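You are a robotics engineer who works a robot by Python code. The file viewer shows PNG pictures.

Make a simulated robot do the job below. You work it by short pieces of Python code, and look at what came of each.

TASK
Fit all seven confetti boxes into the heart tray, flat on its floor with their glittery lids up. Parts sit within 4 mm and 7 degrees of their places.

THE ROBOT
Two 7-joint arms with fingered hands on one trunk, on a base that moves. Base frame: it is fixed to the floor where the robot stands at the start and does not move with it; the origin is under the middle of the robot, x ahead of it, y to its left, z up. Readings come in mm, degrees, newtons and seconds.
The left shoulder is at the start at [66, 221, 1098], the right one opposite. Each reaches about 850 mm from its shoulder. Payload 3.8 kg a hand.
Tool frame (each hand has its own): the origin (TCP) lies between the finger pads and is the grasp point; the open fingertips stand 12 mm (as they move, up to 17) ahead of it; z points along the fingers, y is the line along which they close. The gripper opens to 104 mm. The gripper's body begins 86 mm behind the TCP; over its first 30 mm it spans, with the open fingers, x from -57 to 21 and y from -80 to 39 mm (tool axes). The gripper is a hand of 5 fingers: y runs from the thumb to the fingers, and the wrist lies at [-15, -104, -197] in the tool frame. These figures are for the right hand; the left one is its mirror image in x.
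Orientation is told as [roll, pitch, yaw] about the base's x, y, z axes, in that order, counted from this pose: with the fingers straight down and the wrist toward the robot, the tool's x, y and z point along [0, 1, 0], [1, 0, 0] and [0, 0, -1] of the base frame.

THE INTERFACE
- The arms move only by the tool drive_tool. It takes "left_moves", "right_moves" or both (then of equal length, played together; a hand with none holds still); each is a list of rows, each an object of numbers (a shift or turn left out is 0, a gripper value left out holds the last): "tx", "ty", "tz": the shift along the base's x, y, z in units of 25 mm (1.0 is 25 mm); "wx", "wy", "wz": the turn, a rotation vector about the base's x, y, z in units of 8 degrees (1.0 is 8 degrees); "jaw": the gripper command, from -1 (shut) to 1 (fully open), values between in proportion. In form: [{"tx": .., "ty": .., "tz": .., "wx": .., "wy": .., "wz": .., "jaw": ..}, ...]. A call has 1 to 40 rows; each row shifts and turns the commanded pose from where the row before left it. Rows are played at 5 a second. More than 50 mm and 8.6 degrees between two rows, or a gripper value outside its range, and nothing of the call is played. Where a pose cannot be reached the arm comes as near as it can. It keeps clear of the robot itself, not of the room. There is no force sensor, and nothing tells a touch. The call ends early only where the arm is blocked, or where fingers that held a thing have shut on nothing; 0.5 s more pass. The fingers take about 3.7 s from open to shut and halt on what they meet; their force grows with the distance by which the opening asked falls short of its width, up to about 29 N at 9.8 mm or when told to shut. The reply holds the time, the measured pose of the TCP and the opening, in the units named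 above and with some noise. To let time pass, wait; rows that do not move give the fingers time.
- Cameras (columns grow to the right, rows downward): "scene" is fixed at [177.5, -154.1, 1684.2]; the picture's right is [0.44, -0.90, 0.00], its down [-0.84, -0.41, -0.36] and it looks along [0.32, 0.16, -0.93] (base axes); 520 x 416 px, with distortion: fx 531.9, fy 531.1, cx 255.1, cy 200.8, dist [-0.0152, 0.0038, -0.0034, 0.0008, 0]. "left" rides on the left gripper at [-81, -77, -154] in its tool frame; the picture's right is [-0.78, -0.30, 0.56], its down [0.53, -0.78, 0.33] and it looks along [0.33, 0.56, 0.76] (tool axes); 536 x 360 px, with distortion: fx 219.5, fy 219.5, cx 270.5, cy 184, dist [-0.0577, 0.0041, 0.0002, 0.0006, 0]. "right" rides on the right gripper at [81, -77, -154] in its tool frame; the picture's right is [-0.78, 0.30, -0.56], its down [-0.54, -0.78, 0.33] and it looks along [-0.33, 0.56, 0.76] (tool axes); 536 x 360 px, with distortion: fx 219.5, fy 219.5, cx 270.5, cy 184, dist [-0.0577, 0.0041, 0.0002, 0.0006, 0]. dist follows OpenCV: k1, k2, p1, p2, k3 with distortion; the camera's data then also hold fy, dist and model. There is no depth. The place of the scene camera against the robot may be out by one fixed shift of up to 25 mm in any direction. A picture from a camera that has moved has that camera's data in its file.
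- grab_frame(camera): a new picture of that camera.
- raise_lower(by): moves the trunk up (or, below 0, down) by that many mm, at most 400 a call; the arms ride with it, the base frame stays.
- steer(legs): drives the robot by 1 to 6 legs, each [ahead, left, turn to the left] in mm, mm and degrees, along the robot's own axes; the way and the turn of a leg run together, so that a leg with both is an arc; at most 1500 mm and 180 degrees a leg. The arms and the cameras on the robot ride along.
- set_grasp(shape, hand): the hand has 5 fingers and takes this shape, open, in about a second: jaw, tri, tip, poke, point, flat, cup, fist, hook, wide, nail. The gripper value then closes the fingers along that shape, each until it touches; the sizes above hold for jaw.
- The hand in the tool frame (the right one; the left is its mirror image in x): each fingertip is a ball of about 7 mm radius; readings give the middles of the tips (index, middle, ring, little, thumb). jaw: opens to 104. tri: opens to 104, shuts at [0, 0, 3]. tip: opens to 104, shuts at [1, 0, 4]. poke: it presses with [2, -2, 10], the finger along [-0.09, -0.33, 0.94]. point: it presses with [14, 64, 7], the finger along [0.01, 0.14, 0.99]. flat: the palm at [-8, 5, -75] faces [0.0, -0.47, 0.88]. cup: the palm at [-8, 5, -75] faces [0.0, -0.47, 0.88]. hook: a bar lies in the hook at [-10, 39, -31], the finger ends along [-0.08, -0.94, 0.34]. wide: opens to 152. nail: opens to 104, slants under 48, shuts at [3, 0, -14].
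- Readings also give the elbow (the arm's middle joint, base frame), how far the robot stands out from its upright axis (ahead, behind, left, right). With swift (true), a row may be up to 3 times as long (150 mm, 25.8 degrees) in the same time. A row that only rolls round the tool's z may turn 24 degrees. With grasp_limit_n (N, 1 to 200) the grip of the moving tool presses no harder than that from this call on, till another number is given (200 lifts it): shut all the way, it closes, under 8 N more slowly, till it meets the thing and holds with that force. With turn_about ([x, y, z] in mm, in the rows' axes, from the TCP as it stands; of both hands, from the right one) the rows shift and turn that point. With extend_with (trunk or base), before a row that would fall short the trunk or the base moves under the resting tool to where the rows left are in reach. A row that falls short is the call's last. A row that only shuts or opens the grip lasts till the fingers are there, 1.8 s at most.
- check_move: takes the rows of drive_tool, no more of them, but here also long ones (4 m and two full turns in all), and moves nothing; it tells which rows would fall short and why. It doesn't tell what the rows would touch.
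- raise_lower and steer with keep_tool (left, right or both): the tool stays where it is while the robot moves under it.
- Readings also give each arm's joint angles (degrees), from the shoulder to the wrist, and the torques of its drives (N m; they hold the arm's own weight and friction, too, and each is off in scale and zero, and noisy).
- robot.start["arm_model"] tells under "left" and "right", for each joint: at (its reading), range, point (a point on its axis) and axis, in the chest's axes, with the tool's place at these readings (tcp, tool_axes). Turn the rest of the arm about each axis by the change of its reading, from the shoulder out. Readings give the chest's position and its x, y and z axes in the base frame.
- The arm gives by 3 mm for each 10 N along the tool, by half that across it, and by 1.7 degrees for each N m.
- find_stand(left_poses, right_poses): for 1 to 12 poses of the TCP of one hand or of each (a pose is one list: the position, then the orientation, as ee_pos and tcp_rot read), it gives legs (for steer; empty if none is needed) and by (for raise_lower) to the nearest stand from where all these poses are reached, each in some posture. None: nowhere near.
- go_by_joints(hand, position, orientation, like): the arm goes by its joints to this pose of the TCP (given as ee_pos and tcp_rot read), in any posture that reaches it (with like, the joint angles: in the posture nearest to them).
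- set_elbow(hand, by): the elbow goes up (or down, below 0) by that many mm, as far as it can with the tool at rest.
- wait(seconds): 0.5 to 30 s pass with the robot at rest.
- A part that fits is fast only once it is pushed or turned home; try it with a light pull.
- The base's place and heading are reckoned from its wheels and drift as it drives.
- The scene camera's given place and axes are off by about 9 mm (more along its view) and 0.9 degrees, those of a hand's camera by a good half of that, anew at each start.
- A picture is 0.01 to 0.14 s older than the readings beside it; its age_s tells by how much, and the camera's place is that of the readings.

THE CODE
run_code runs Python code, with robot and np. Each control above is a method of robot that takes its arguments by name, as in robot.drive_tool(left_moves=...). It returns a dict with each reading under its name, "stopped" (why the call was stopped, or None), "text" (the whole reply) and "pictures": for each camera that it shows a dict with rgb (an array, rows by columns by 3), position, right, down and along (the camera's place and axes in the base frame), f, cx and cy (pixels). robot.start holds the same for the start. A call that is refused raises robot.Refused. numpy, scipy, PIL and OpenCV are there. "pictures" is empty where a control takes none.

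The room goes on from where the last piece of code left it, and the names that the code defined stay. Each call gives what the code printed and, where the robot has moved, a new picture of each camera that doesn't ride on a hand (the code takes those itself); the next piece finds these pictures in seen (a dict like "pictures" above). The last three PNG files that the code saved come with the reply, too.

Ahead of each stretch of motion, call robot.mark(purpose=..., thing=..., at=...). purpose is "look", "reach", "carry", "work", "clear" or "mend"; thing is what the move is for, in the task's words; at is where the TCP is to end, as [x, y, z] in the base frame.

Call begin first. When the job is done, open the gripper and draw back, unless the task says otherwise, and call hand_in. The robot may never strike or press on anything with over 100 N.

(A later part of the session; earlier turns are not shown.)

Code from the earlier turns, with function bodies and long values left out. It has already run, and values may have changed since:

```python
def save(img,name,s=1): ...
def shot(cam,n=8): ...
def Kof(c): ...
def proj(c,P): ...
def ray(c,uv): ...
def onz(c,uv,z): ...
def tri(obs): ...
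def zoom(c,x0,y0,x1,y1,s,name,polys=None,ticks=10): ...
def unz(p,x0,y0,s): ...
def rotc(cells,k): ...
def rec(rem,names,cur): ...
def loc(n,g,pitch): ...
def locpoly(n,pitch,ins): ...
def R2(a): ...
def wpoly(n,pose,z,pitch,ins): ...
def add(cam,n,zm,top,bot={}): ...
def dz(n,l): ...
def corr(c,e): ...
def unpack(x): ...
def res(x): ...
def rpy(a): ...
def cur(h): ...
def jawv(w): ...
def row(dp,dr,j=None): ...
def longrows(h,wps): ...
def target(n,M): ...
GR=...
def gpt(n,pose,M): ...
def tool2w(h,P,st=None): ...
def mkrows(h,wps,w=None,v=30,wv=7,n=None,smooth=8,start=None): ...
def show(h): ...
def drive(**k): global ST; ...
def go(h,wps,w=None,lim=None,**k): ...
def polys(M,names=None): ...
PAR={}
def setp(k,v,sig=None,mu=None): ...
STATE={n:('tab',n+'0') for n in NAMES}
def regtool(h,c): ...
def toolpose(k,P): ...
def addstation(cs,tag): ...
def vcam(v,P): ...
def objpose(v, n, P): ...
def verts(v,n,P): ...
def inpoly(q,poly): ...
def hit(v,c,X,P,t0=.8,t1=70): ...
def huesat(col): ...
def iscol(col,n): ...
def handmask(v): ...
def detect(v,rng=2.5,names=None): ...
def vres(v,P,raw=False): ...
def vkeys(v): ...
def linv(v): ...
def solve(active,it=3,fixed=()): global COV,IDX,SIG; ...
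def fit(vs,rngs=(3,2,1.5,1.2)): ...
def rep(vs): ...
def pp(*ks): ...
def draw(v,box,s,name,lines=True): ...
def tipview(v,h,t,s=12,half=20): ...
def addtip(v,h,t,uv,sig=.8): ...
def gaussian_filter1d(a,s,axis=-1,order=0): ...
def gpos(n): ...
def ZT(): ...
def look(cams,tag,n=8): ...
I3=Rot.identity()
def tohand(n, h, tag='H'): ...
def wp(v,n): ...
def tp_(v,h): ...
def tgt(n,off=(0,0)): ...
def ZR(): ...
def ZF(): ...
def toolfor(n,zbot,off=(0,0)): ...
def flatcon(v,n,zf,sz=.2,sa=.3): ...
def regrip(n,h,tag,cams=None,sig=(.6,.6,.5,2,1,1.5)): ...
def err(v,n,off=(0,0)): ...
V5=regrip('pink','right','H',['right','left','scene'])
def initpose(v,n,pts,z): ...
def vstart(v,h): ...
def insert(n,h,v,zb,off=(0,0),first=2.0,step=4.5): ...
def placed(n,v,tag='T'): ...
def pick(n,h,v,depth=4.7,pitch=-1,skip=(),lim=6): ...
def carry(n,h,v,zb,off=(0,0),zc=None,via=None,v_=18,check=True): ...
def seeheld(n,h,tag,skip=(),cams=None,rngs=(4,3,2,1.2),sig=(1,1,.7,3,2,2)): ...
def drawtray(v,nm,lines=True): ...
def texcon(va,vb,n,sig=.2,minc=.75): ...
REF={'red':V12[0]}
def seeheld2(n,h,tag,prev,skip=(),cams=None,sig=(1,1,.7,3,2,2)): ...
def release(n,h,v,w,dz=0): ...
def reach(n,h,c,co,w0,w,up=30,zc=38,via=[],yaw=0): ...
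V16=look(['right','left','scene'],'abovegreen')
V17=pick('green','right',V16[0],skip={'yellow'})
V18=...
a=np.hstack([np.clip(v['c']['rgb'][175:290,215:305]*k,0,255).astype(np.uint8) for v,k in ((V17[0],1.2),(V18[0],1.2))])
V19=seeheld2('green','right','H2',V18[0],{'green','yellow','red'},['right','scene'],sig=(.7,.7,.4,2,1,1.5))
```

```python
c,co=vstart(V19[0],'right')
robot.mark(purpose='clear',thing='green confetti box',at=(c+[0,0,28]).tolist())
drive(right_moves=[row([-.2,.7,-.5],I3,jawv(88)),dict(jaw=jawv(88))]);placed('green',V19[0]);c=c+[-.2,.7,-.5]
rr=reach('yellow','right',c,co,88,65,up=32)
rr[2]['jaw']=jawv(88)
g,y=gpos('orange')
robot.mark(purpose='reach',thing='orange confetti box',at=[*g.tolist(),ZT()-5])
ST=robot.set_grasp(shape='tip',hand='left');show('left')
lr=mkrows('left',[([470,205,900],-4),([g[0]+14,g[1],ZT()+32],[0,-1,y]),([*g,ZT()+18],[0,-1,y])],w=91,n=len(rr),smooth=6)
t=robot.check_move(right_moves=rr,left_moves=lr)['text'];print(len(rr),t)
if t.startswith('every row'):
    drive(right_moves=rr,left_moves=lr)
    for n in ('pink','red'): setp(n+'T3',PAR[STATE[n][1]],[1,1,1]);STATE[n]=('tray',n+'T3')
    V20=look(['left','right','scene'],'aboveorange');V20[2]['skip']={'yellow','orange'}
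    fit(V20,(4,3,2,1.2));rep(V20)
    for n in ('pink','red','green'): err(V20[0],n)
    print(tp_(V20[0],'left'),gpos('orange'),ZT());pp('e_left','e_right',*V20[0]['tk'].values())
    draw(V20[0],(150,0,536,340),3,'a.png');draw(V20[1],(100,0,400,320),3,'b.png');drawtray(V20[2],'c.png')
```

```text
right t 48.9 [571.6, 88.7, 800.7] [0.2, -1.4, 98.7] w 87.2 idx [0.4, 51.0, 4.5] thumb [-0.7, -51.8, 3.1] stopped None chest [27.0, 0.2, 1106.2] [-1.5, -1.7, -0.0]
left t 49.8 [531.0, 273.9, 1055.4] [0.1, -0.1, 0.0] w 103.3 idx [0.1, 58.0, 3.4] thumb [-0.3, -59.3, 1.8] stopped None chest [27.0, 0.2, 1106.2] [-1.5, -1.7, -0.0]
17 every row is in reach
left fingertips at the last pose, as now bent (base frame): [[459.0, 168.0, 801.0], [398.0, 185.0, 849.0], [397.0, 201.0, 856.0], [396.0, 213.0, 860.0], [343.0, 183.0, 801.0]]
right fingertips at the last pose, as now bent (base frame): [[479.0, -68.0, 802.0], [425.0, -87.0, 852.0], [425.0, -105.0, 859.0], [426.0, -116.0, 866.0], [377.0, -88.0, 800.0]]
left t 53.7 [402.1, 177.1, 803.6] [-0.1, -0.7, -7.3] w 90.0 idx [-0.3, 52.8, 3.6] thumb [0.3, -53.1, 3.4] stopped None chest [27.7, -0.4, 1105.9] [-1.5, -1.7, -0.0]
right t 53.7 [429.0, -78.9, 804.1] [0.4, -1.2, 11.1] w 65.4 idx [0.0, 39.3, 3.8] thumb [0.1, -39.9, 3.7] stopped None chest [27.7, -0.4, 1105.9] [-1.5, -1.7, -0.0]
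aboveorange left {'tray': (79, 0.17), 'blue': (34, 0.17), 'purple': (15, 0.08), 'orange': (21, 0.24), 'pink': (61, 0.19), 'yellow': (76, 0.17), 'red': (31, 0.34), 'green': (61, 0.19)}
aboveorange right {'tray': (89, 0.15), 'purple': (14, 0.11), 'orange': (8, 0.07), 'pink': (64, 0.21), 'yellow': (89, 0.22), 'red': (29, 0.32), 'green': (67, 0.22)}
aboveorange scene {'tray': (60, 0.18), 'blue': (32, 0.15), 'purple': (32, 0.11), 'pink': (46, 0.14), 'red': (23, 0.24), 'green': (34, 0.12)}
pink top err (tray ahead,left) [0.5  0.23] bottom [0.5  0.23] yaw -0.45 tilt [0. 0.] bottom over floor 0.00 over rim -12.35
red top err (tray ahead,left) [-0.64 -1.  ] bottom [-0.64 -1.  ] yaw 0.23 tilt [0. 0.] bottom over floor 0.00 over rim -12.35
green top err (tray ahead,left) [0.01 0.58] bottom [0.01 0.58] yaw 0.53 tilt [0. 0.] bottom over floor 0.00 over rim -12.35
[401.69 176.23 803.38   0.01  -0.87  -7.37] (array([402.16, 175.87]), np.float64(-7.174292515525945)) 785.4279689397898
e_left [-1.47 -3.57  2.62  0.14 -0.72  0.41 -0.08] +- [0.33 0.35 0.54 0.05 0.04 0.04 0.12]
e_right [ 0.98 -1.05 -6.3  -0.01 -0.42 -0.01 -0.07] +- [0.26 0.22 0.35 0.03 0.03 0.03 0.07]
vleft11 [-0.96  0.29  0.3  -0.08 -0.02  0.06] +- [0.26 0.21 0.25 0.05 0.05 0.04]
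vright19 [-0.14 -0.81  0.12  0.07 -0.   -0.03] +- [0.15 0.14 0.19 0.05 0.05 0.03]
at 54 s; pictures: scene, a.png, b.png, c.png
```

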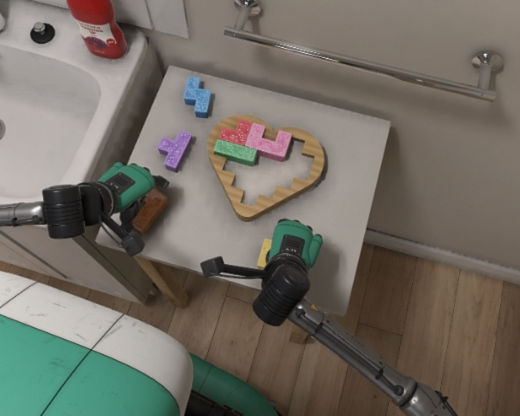

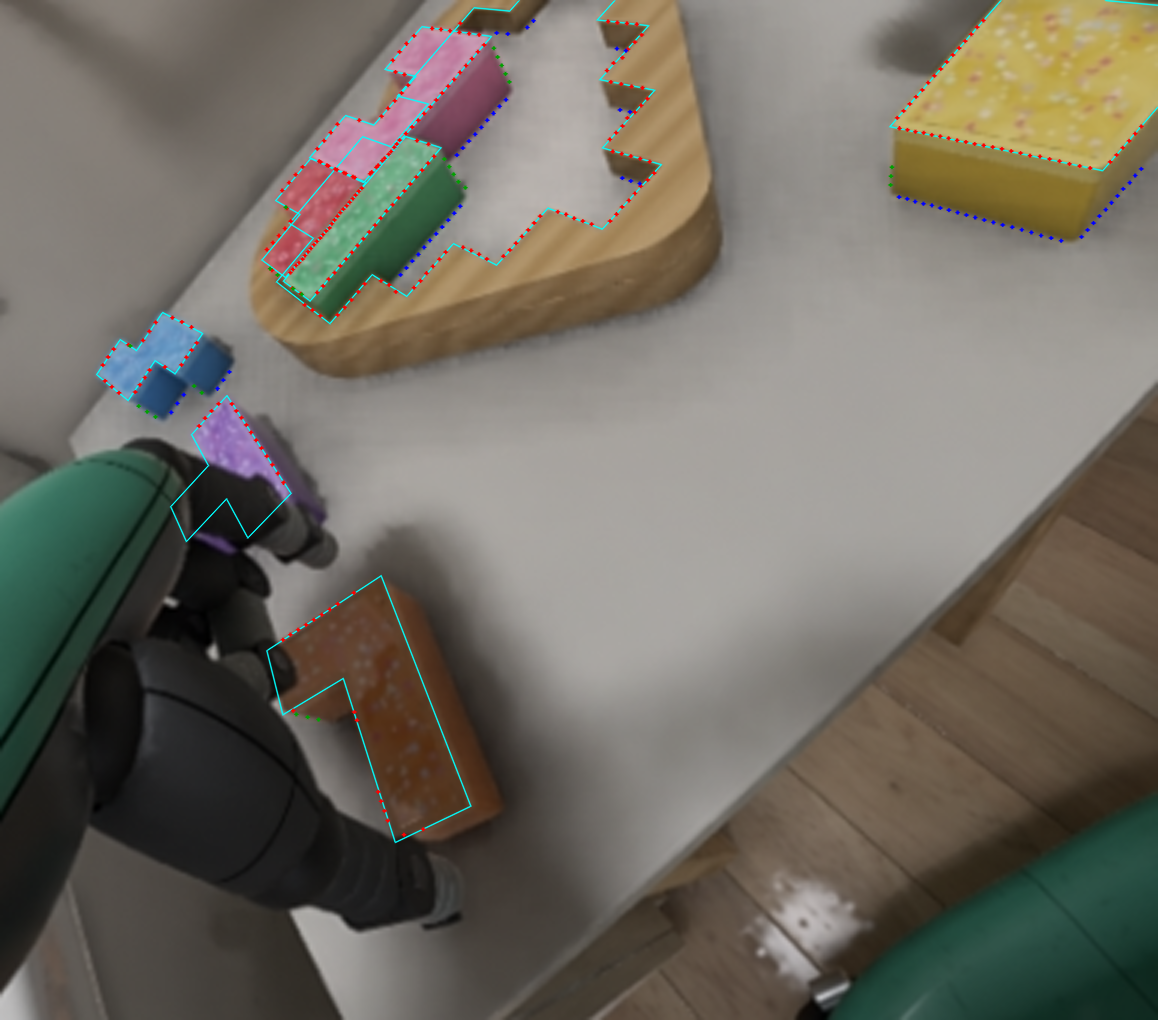

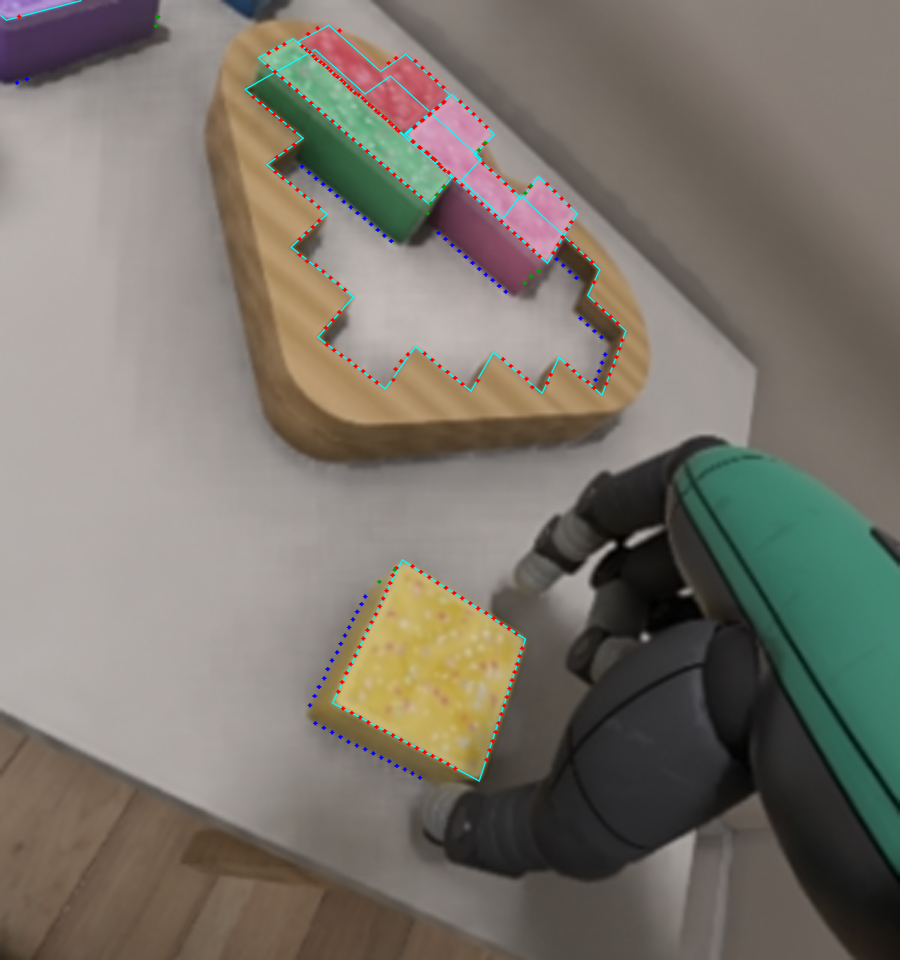

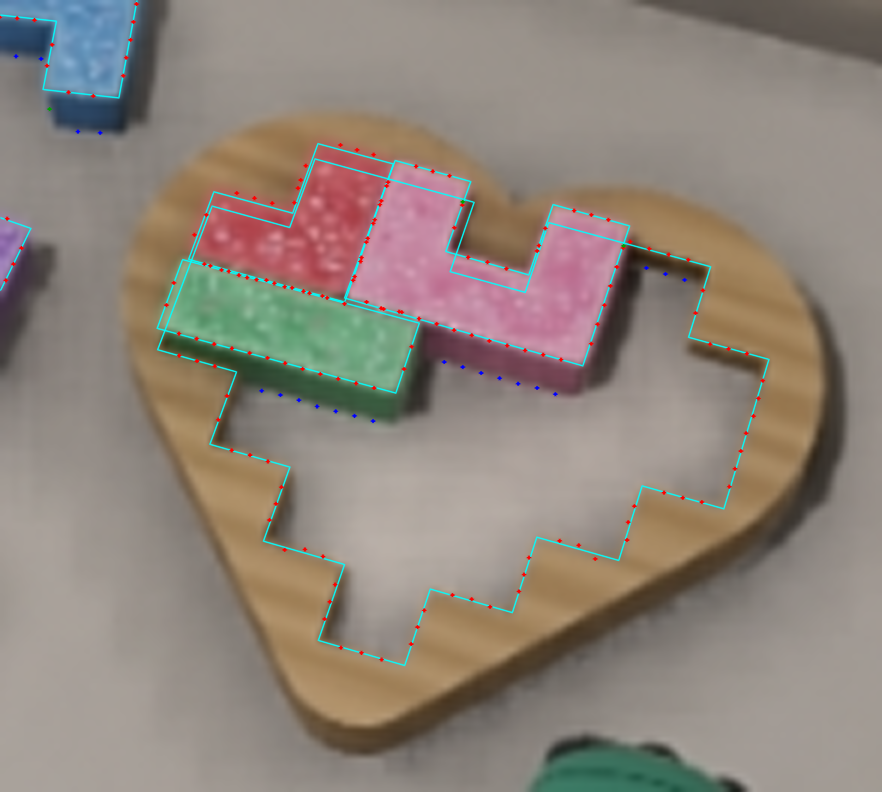

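```python
_detect=detect
def detect(v,rng=2.5,names=None):
    _detect(v,rng,names)
    for n in list(v['obs']):
        if n=='tray': continue
        o=v['obs'][n];V=verts(v,n,PAR);X=V[o['a']]*(1-o['t'])+V[o['b']]*o['t'];bad=np.zeros(len(X),bool)
        for m in v['state']:
            if m in('tray',n): continue
            p,T=objpose(v,m,PAR);q=(X-p)@T;bad|=(q[:,2]<4)&(q[:,2]>-29)&inpoly(q,locpoly(m,26,-3))
        if (~bad).sum()<2: del v['obs'][n]
        else: v['obs'][n]={k:a[~bad] for k,a in o.items()}
REF['orange']=V5[0]
texcon(V5[0],V20[0],'orange');fit(V20,(1.5,1.2))
for n in ('pink','red','green'): err(V20[0],n)
print(tp_(V20[0],'left'),gpos('orange'),ZT())
V21=pick('orange','left',V20[0],skip={'orange'})
texcon(V20[0],V21[0],'orange');texcon(V5[0],V21[0],'orange');flatcon(V21[0],'orange',ZT,.3,.6);solve(V21);pp('orangeG');print(wp(V21[0],'orange'));draw(V21[0],(170,130,370,320),5,'a.png')
```

```text
tex pinkH aboveorange left 25 shift [-0.05  0.04] [0.06 0.06]
pink top err (tray ahead,left) [0.44 0.47] bottom [0.44 0.47] yaw -0.46 tilt [0. 0.] bottom over floor 0.00 over rim -12.34
red top err (tray ahead,left) [ 0.95 -0.17] bottom [ 0.95 -0.17] yaw -0.81 tilt [0. 0.] bottom over floor 0.00 over rim -12.34
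green top err (tray ahead,left) [-0.16  0.54] bottom [-0.16  0.54] yaw 0.35 tilt [0. 0.] bottom over floor 0.00 over rim -12.34
[401.73 176.2  803.36   0.02  -0.87  -7.36] (array([402.12, 175.83]), np.float64(-7.175293585779714)) 785.4549518194107
left t 56.5 [401.7, 175.6, 781.1] [-0.1, -0.7, -7.3] w 75.9 idx [-0.1, 43.9, 4.1] thumb [0.4, -45.3, 3.6] stopped None chest [27.7, -0.4, 1105.9] [-1.5, -1.7, -0.0]
orangeG left {'tray': (68, 0.18), 'blue': (35, 0.12), 'purple': (19, 0.13), 'pink': (37, 0.26), 'yellow': (65, 0.24), 'red': (13, 0.2), 'green': (41, 0.22)}
orangeG [ 6.15  6.96  4.56 -0.01  0.85  0.11] +- [3. 3. 1. 2. 2. 3.]
piece [409.03 181.9  785.96   0.     0.01  -7.19] was [409.37 181.46  -7.16] tool [402.11 175.78 781.31   0.01  -0.85  -7.3 ] 785.4198844095773
tex aboveorange orangeG left 14 shift [-1.62 -0.43] [0.07 0.13]
tex pinkH orangeG left 15 shift [-1.66 -0.46] [0.07 0.13]
orangeG [ 4.1   6.75  4.11 -0.34  0.74 -0.81] +- [0.33 0.31 0.46 0.55 0.49 0.39]
[406.97 181.97 785.48  -0.31  -0.11  -8.11]
at 56 s; pictures: scene, a.png
```

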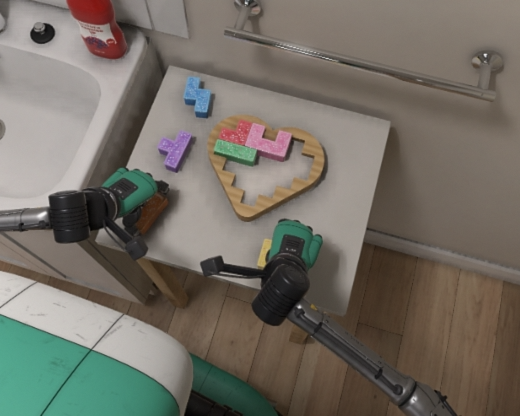

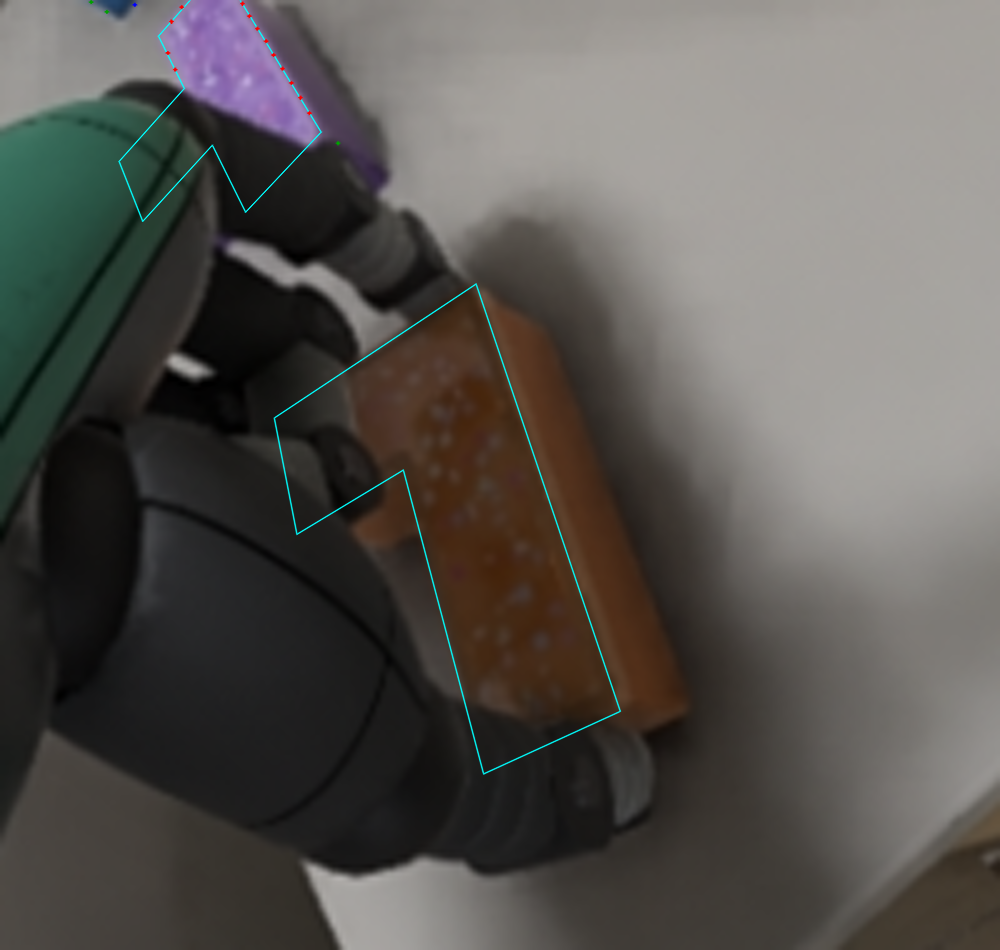

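```python
c,co=vstart(V21[0],'left')
if carry('orange','left',V21[0],ZR()+4,(-3.5,-3.5),via=[([c[0]+2,c[1]-1,806],co),([428,160,832],co+[0,0,-10])],v_=16):
    V22=seeheld2('orange','left','H1',V21[0],{'red'},['left','right','scene'])
```

```text
19 every row is in reach
left t 60.8 [545.9, 48.9, 816.0] [0.2, -0.8, -79.7] w 74.8 idx [-0.1, 43.9, 4.1] thumb [0.8, -44.4, 2.9] stopped None chest [27.9, -0.4, 1105.6] [-1.5, -1.7, -0.0]
tex orangeG orangeH1 left 13 shift [0.41 0.48] [0.08 0.11]
tex pinkH orangeH1 right 13 shift [0.22 1.08] [0.13 0.28]
tex pinkH orangeH1 scene 12 shift [0.48 0.38] [0.23 0.35]
orangeH1 left {'tray': (102, 0.25), 'orange': (51, 0.39), 'yellow': (65, 0.08), 'green': (13, 0.24)}
orangeH1 right {'tray': (87, 0.16), 'purple': (12, 0.22), 'orange': (29, 0.25), 'pink': (5, 0.99), 'yellow': (89, 0.2), 'green': (4, 0.2)}
orangeH1 scene {'tray': (49, 0.2), 'purple': (15, 0.21), 'orange': (22, 0.54), 'pink': (11, 0.4), 'yellow': (12, 0.04)}
orangeG [ 4.99  6.46  3.95 -0.31  0.66 -0.31] +- [0.27 0.26 0.42 0.48 0.32 0.2 ]
orangeH1 [ 5.25  7.2   3.83 -0.1   0.83 -0.91] +- [0.24 0.24 0.4  0.29 0.28 0.21]
orange top err (tray ahead,left) [-3.32 -5.85] bottom [-3.21 -5.95] yaw 0.35 tilt [ 0.23 -0.23] bottom over floor 16.83 over rim 4.51
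tool [546.52  47.84 816.65   0.32  -1.07 -79.65]
at 61 s; pictures: scene, a.png, b.png, c.png
```

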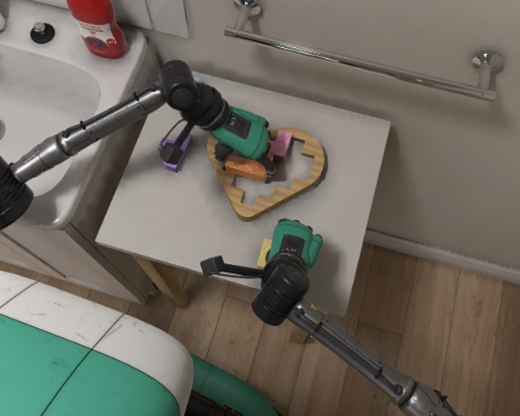

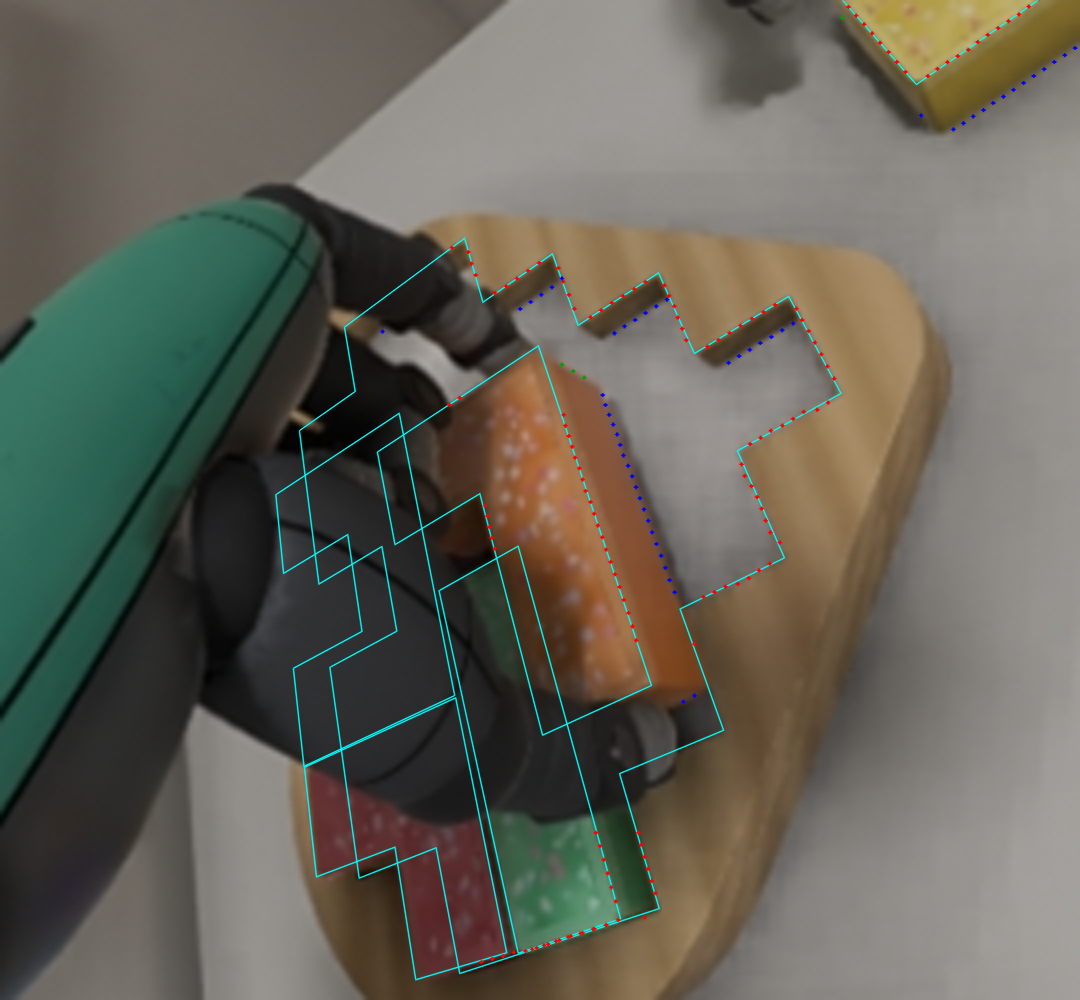

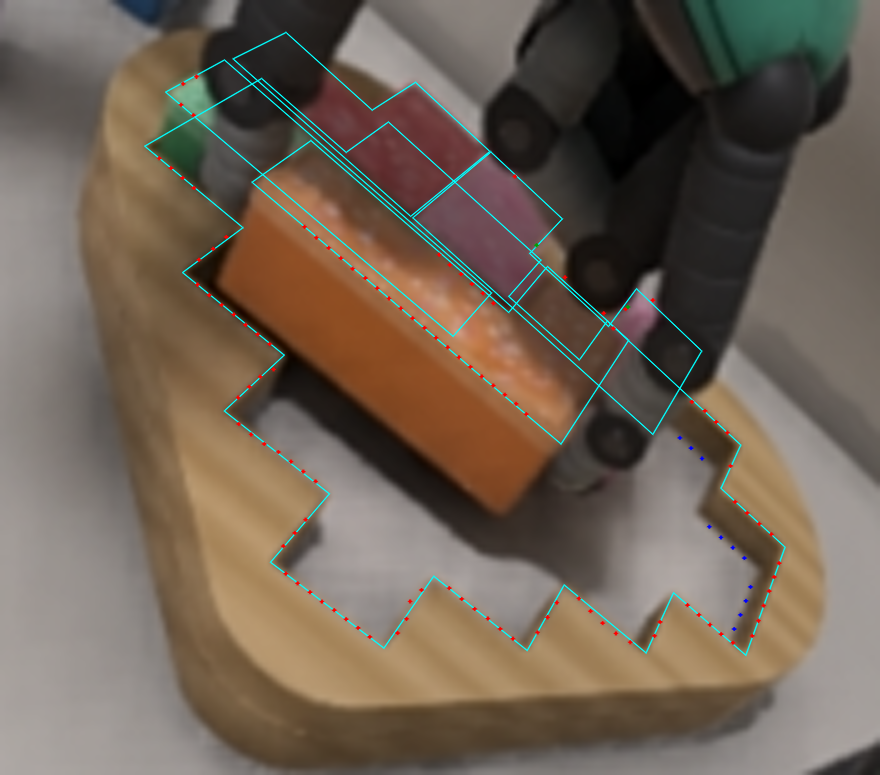

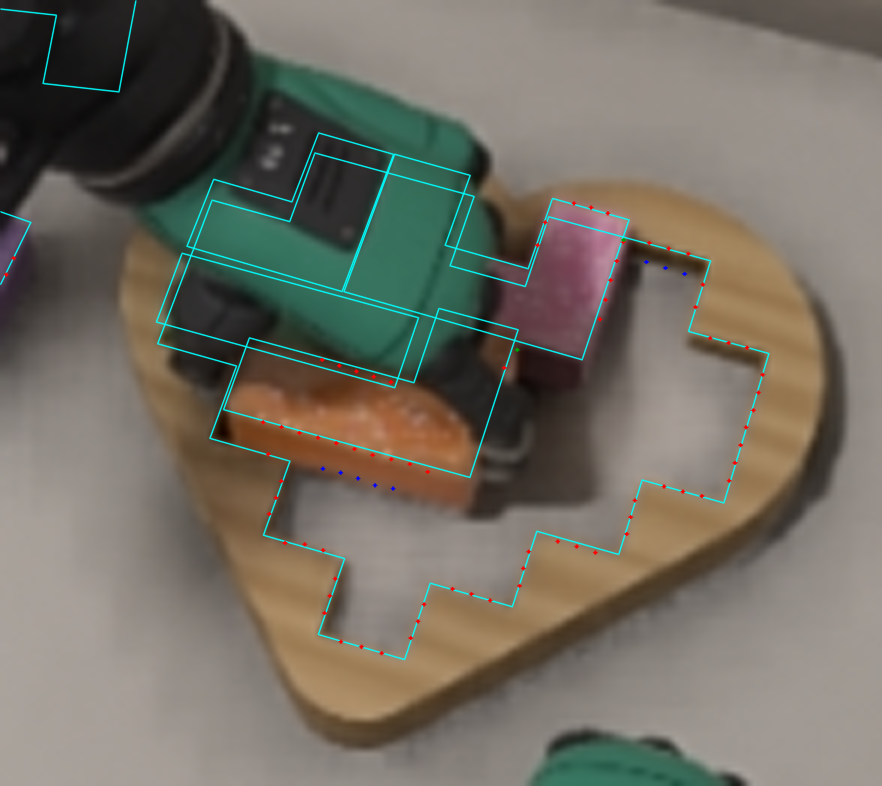

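```python
for v in V22: v['skip']|={'orange','pink'}
fit(V22,(1.2,1.2));pp('orangeG','orangeH1');err(V22[0],'orange')
insert('orange','left',V22[0],ZR()+2,(-.3,-.2),first=3)
V23=seeheld2('orange','left','H2',V22[0],{'red','orange','pink'},['left','right','scene'],sig=(.4,.4,.3,1,.7,.7))
```

```text
orangeG [ 5.01  6.52  3.96 -0.38  0.7  -0.36] +- [0.27 0.26 0.42 0.48 0.33 0.21]
orangeH1 [ 5.25  7.24  3.91 -0.39  1.05 -1.  ] +- [0.24 0.25 0.4  0.59 0.42 0.27]
orange top err (tray ahead,left) [-3.25 -5.85] bottom [-3.28 -5.84] yaw 0.26 tilt [-0.07  0.02] bottom over floor 16.96 over rim 4.64
delta [ 2.04  6.08 -2.65]
left t 61.4 [548.5, 54.7, 812.5] [0.1, -1.0, -80.2] w 73.2 idx [-0.1, 43.9, 4.1] thumb [0.1, -45.3, 3.1] stopped None chest [28.0, -0.3, 1105.6] [-1.5, -1.7, -0.0]
tex orangeH1 orangeH2 left 23 shift [ 0.09 -0.05] [0.06 0.04]
tex pinkH orangeH2 right 12 shift [-0.09  0.29] [0.15 0.34]
tex pinkH orangeH2 scene 10 shift [ 0.08 -0.2 ] [0.17 0.27]
orangeH2 left {'tray': (104, 0.2), 'yellow': (65, 0.08), 'green': (10, 0.18)}
orangeH2 right {'tray': (83, 0.15), 'purple': (11, 0.24), 'yellow': (88, 0.19), 'green': (2, 0.3)}
orangeH2 scene {'tray': (49, 0.23), 'purple': (17, 0.12), 'yellow': (12, 0.06)}
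orangeH1 [ 5.32  7.04  4.03 -0.5   1.19 -0.9 ] +- [0.22 0.23 0.39 0.51 0.37 0.24]
orangeH2 [ 5.26  6.84  4.26 -0.98  1.32 -0.73] +- [0.23 0.23 0.4  0.55 0.41 0.26]
orange top err (tray ahead,left) [-0.29 -0.01] bottom [-0.64  0.08] yaw -0.07 tilt [-0.77  0.19] bottom over floor 13.56 over rim 1.24
tool [549.12  54.17 812.85   0.2   -1.14 -80.25]
at 61 s; pictures: scene, a.png, b.png, c.png
```

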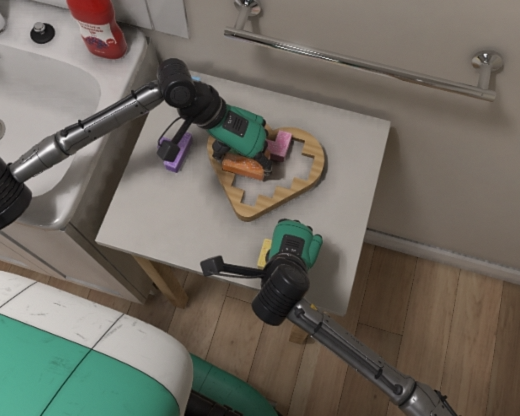

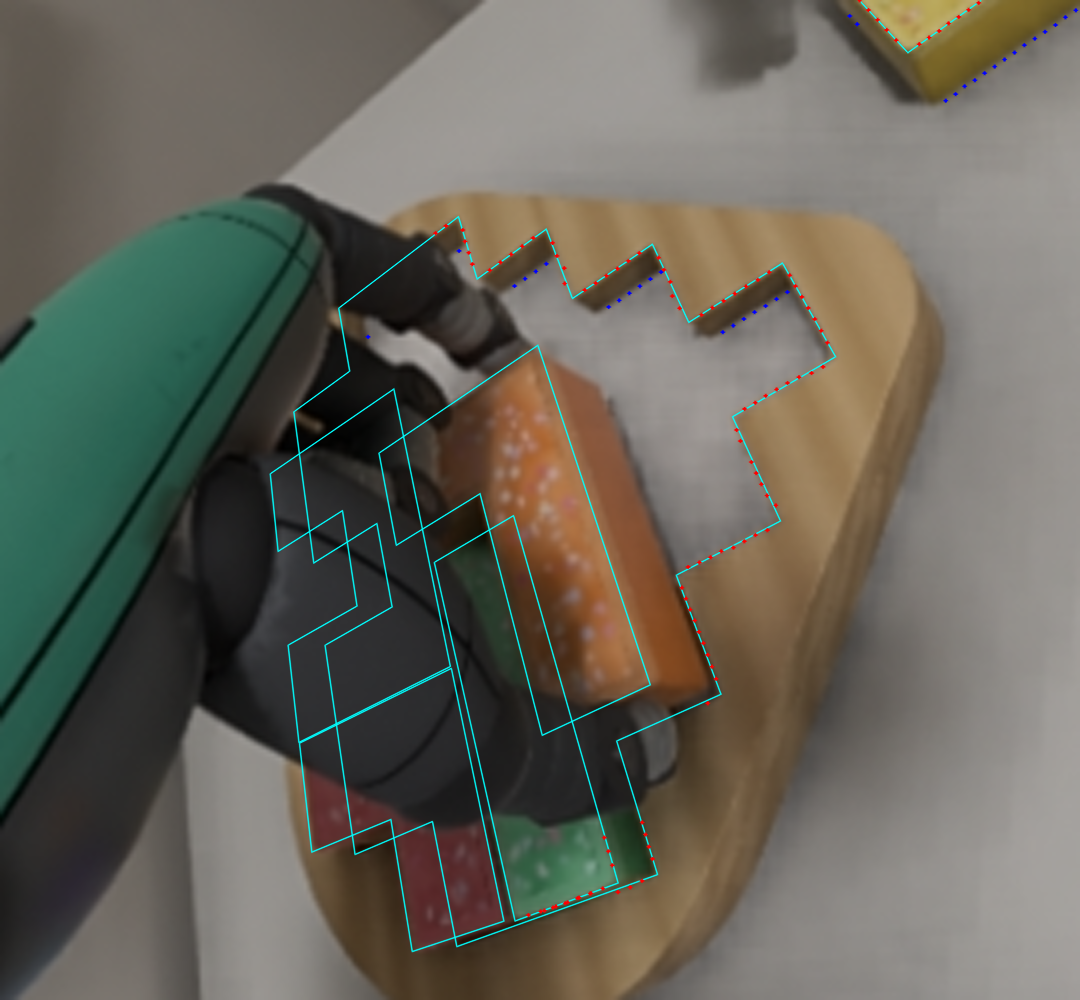

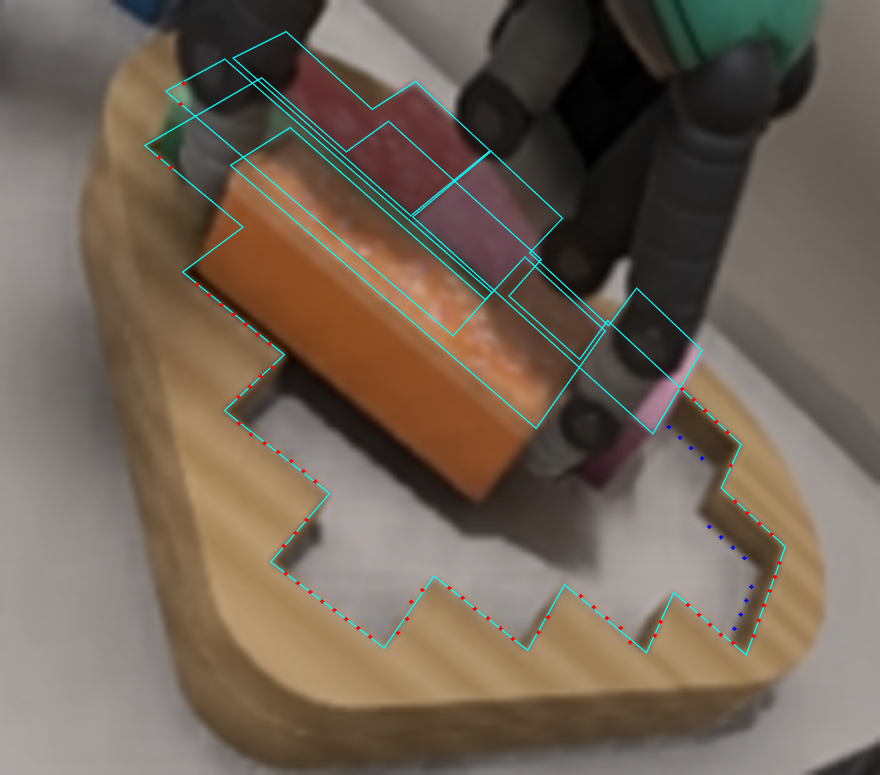

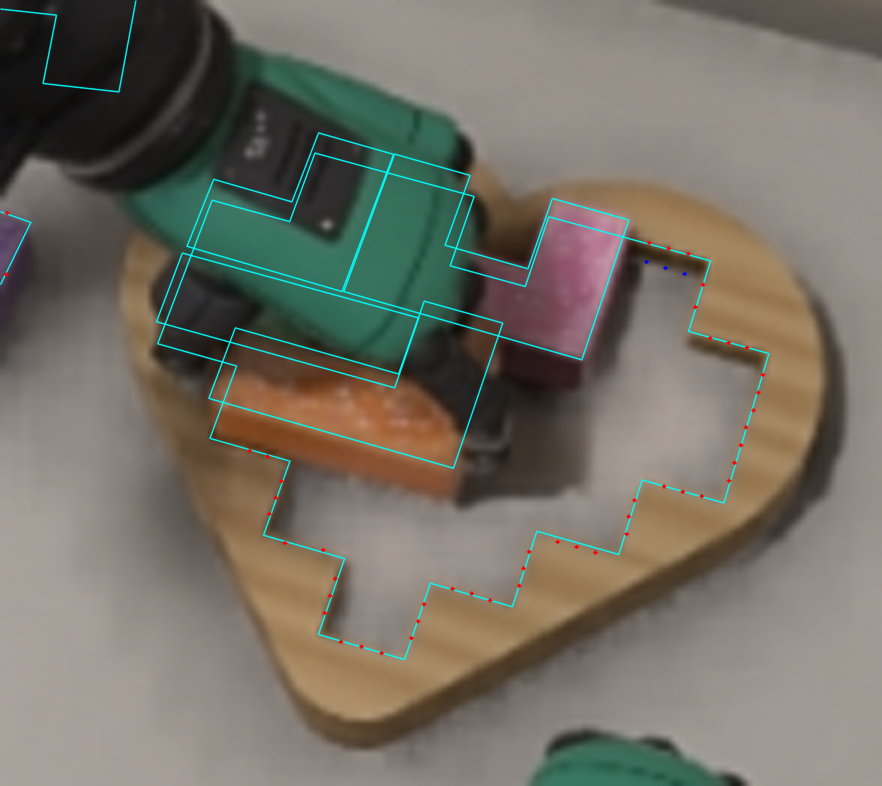

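```python
drive(left_moves=[row([0,0,-d],I3) for d in (2.5,3.5,3.5,2)])
V24=seeheld2('orange','left','H3',V23[0],{'red','orange','pink'},['left','right','scene'],sig=(.6,.6,.5,2,1,1))
```

```text
left t 62.4 [548.1, 55.2, 801.5] [0.1, -1.0, -80.2] w 73.1 idx [-0.1, 43.9, 4.1] thumb [0.1, -45.3, 3.1] stopped None chest [27.9, -0.4, 1105.6] [-1.5, -1.7, -0.0]
tex orangeH2 orangeH3 left 24 shift [ 0.01 -0.04] [0.02 0.06]
tex pinkH orangeH3 right 12 shift [ 0.55 -0.41] [0.12 0.23]
tex pinkH orangeH3 scene 10 shift [ 0.46 -0.05] [0.35 0.16]
orangeH3 left {'tray': (103, 0.21), 'yellow': (64, 0.11), 'green': (11, 0.41)}
orangeH3 right {'tray': (81, 0.12), 'purple': (12, 0.12), 'yellow': (89, 0.19)}
orangeH3 scene {'tray': (52, 0.22), 'blue': (2, 0.21), 'purple': (13, 0.19), 'yellow': (12, 0.03)}
orangeH2 [ 5.38  6.91  4.25 -0.91  1.33 -0.75] +- [0.21 0.22 0.4  0.51 0.38 0.24]
orangeH3 [ 5.48  6.95  4.09 -0.89  1.22 -0.85] +- [0.22 0.23 0.41 0.67 0.43 0.27]
orange top err (tray ahead,left) [-0.32 -0.16] bottom [-0.6  -0.06] yaw -0.11 tilt [-0.63  0.22] bottom over floor 3.01 over rim -9.30
tool [549.    54.26 802.4    0.25  -1.01 -80.19]
at 62 s; pictures: scene, a.png, b.png, c.png
```

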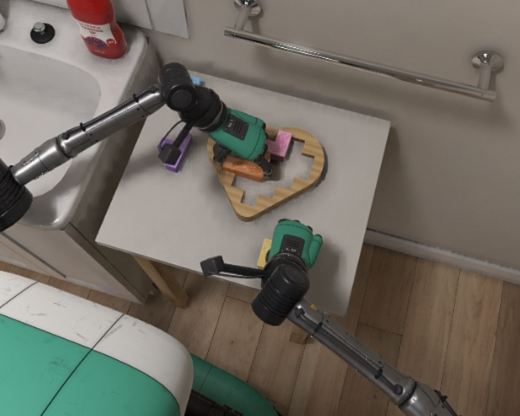

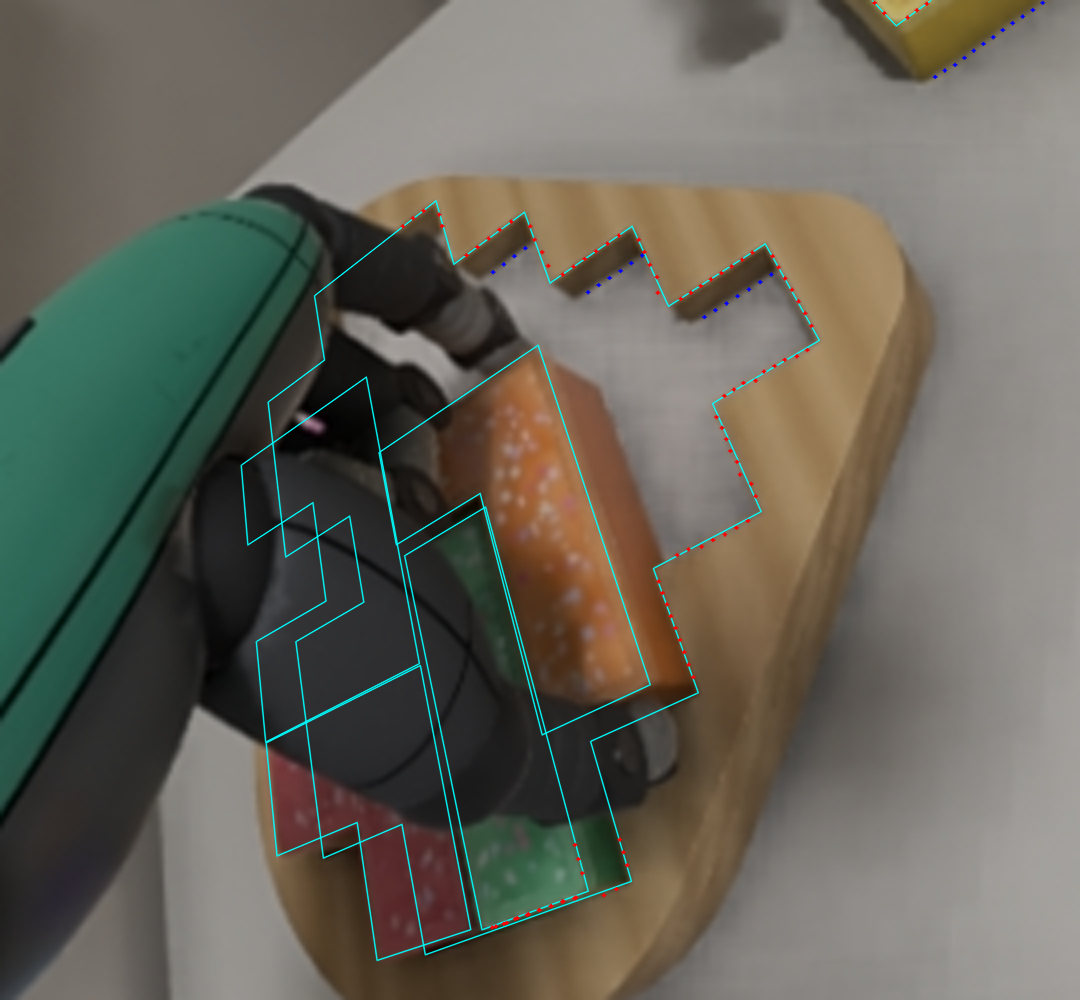

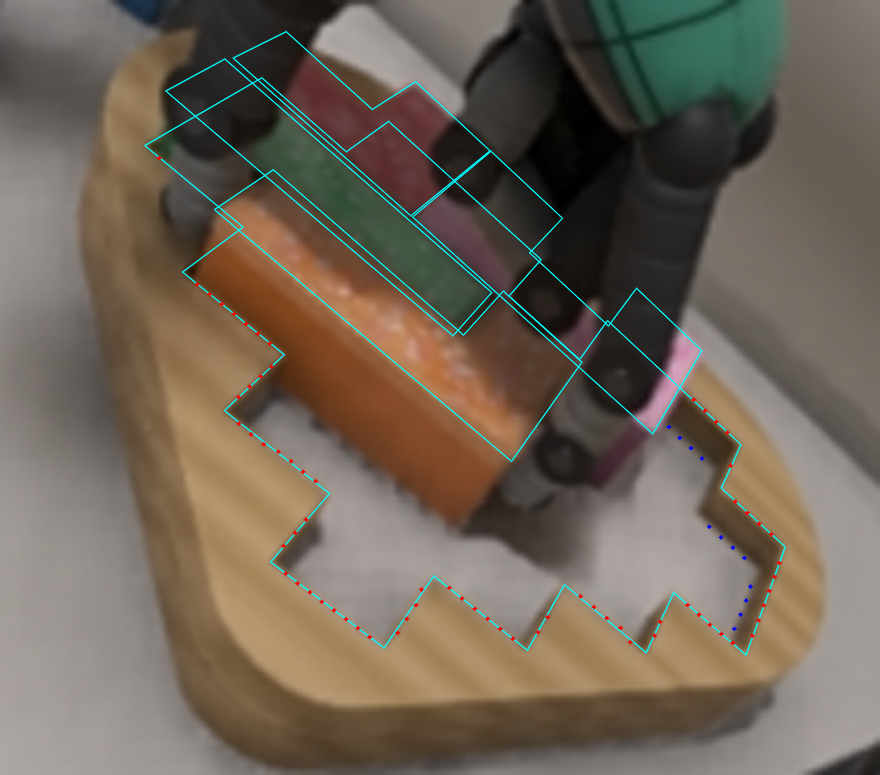

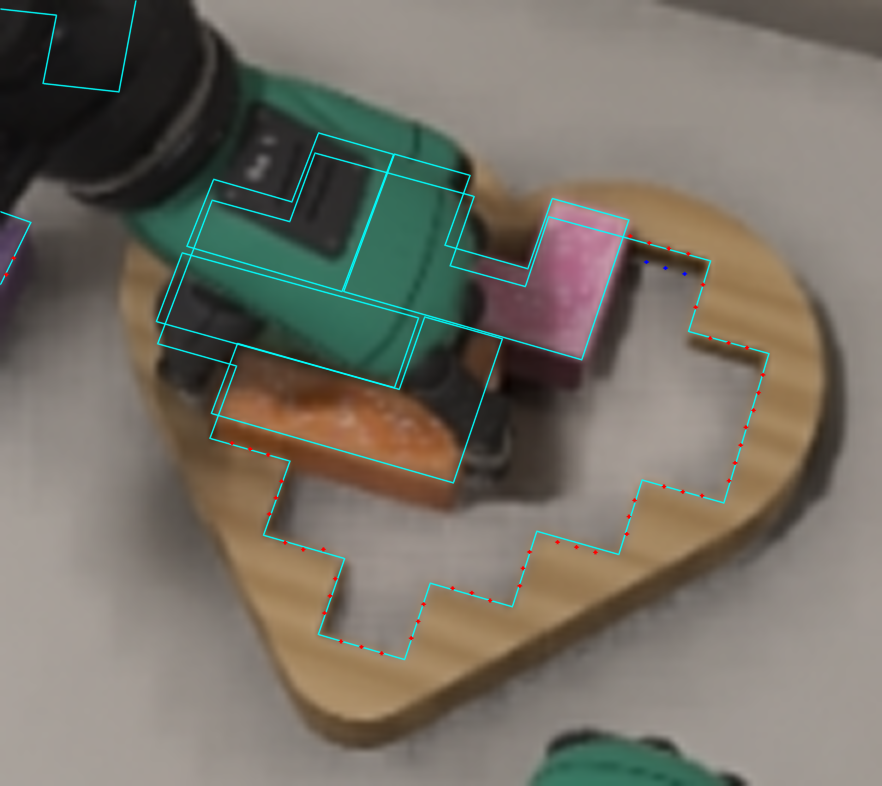

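```python
GR['blue']=((1.48,2),2);GR['yellow']=((1.47,1),2)
c,co=vstart(V24[0],'left');d=np.array([.2,.4,-1.3])
robot.mark(purpose='clear',thing='orange confetti box',at=(c+[0,0,28]).tolist())
drive(left_moves=[row(d,I3),dict(jaw=jawv(88))]);placed('orange',V24[0]);c=c+d
lr=reach('blue','left',c,co,88,65,up=32);lr[2]['jaw']=jawv(88)
t=robot.check_move(left_moves=lr)['text'];print(len(lr),t)
def renew(ns,tag):
    for n in ns: setp(n+tag,PAR[STATE[n][1]],[1,1,1]);STATE[n]=('tray',n+tag)
if t.startswith('every row'):
    drive(left_moves=lr)
    renew(('pink','red','green'),'T4')
    V25=look(['left','right','scene'],'aboveblue');V25[2]['skip']={'yellow','blue','purple'}
    fit(V25,(4,3,2,1.2));rep(V25)
    for n in ('pink','red','green','orange'): err(V25[0],n)
    print(tp_(V25[0],'left'),gpos('blue'),ZT());print(tp_(V25[0],'right'),gpos('yellow'))
    draw(V25[0],(150,0,536,340),3,'a.png');draw(V25[1],(100,0,400,320),3,'b.png');drawtray(V25[2],'c.png',False)
```

```text
left t 64.1 [548.3, 54.9, 799.9] [0.1, -0.9, -80.2] w 88.8 idx [0.3, 51.2, 4.5] thumb [0.2, -54.9, 1.7] stopped None chest [27.8, -0.4, 1105.6] [-1.5, -1.7, -0.0]
19 every row is in reach
left fingertips at the last pose, as now bent (base frame): [[695.0, 217.0, 799.0], [641.0, 207.0, 850.0], [630.0, 220.0, 860.0], [626.0, 232.0, 866.0], [595.0, 182.0, 799.0]]
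left t 68.4 [646.4, 199.7, 801.4] [0.2, -0.8, 19.2] w 67.1 idx [-0.4, 39.4, 3.9] thumb [-0.2, -40.7, 3.5] stopped None chest [27.7, -0.4, 1106.0] [-1.5, -1.7, -0.0]
aboveblue left {'blue': (21, 0.34), 'purple': (16, 0.19), 'pink': (36, 0.06), 'red': (56, 0.09), 'green': (2, 0.22)}
aboveblue right {'tray': (87, 0.11), 'purple': (11, 0.3), 'orange': (48, 0.17), 'pink': (34, 0.14), 'yellow': (89, 0.2), 'red': (15, 0.27), 'green': (10, 0.04)}
aboveblue scene {'tray': (59, 0.21), 'orange': (29, 0.11), 'pink': (26, 0.09), 'red': (10, 0.14), 'green': (6, 0.07)}
pink top err (tray ahead,left) [0.62 0.15] bottom [0.62 0.15] yaw -0.20 tilt [0. 0.] bottom over floor 0.00 over rim -12.32
red top err (tray ahead,left) [ 0.58 -0.32] bottom [ 0.58 -0.32] yaw -0.13 tilt [0. 0.] bottom over floor 0.00 over rim -12.32
green top err (tray ahead,left) [-0.15  0.24] bottom [-0.15  0.24] yaw -0.06 tilt [0. 0.] bottom over floor 0.00 over rim -12.32
orange top err (tray ahead,left) [-0.73 -1.68] bottom [-0.73 -1.68] yaw 0.00 tilt [0. 0.] bottom over floor 0.00 over rim -12.32
[647.49 200.53 801.8    0.27  -0.89  19.19] (array([648.3 , 199.01]), np.float64(19.067814192900915)) 785.2874475848834
[427.55 -78.71 803.56   0.21  -1.14  10.52] (array([428.84, -77.95]), np.float64(10.869409542958158))
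at 68 s; pictures: scene, a.png, b.png, c.png
```

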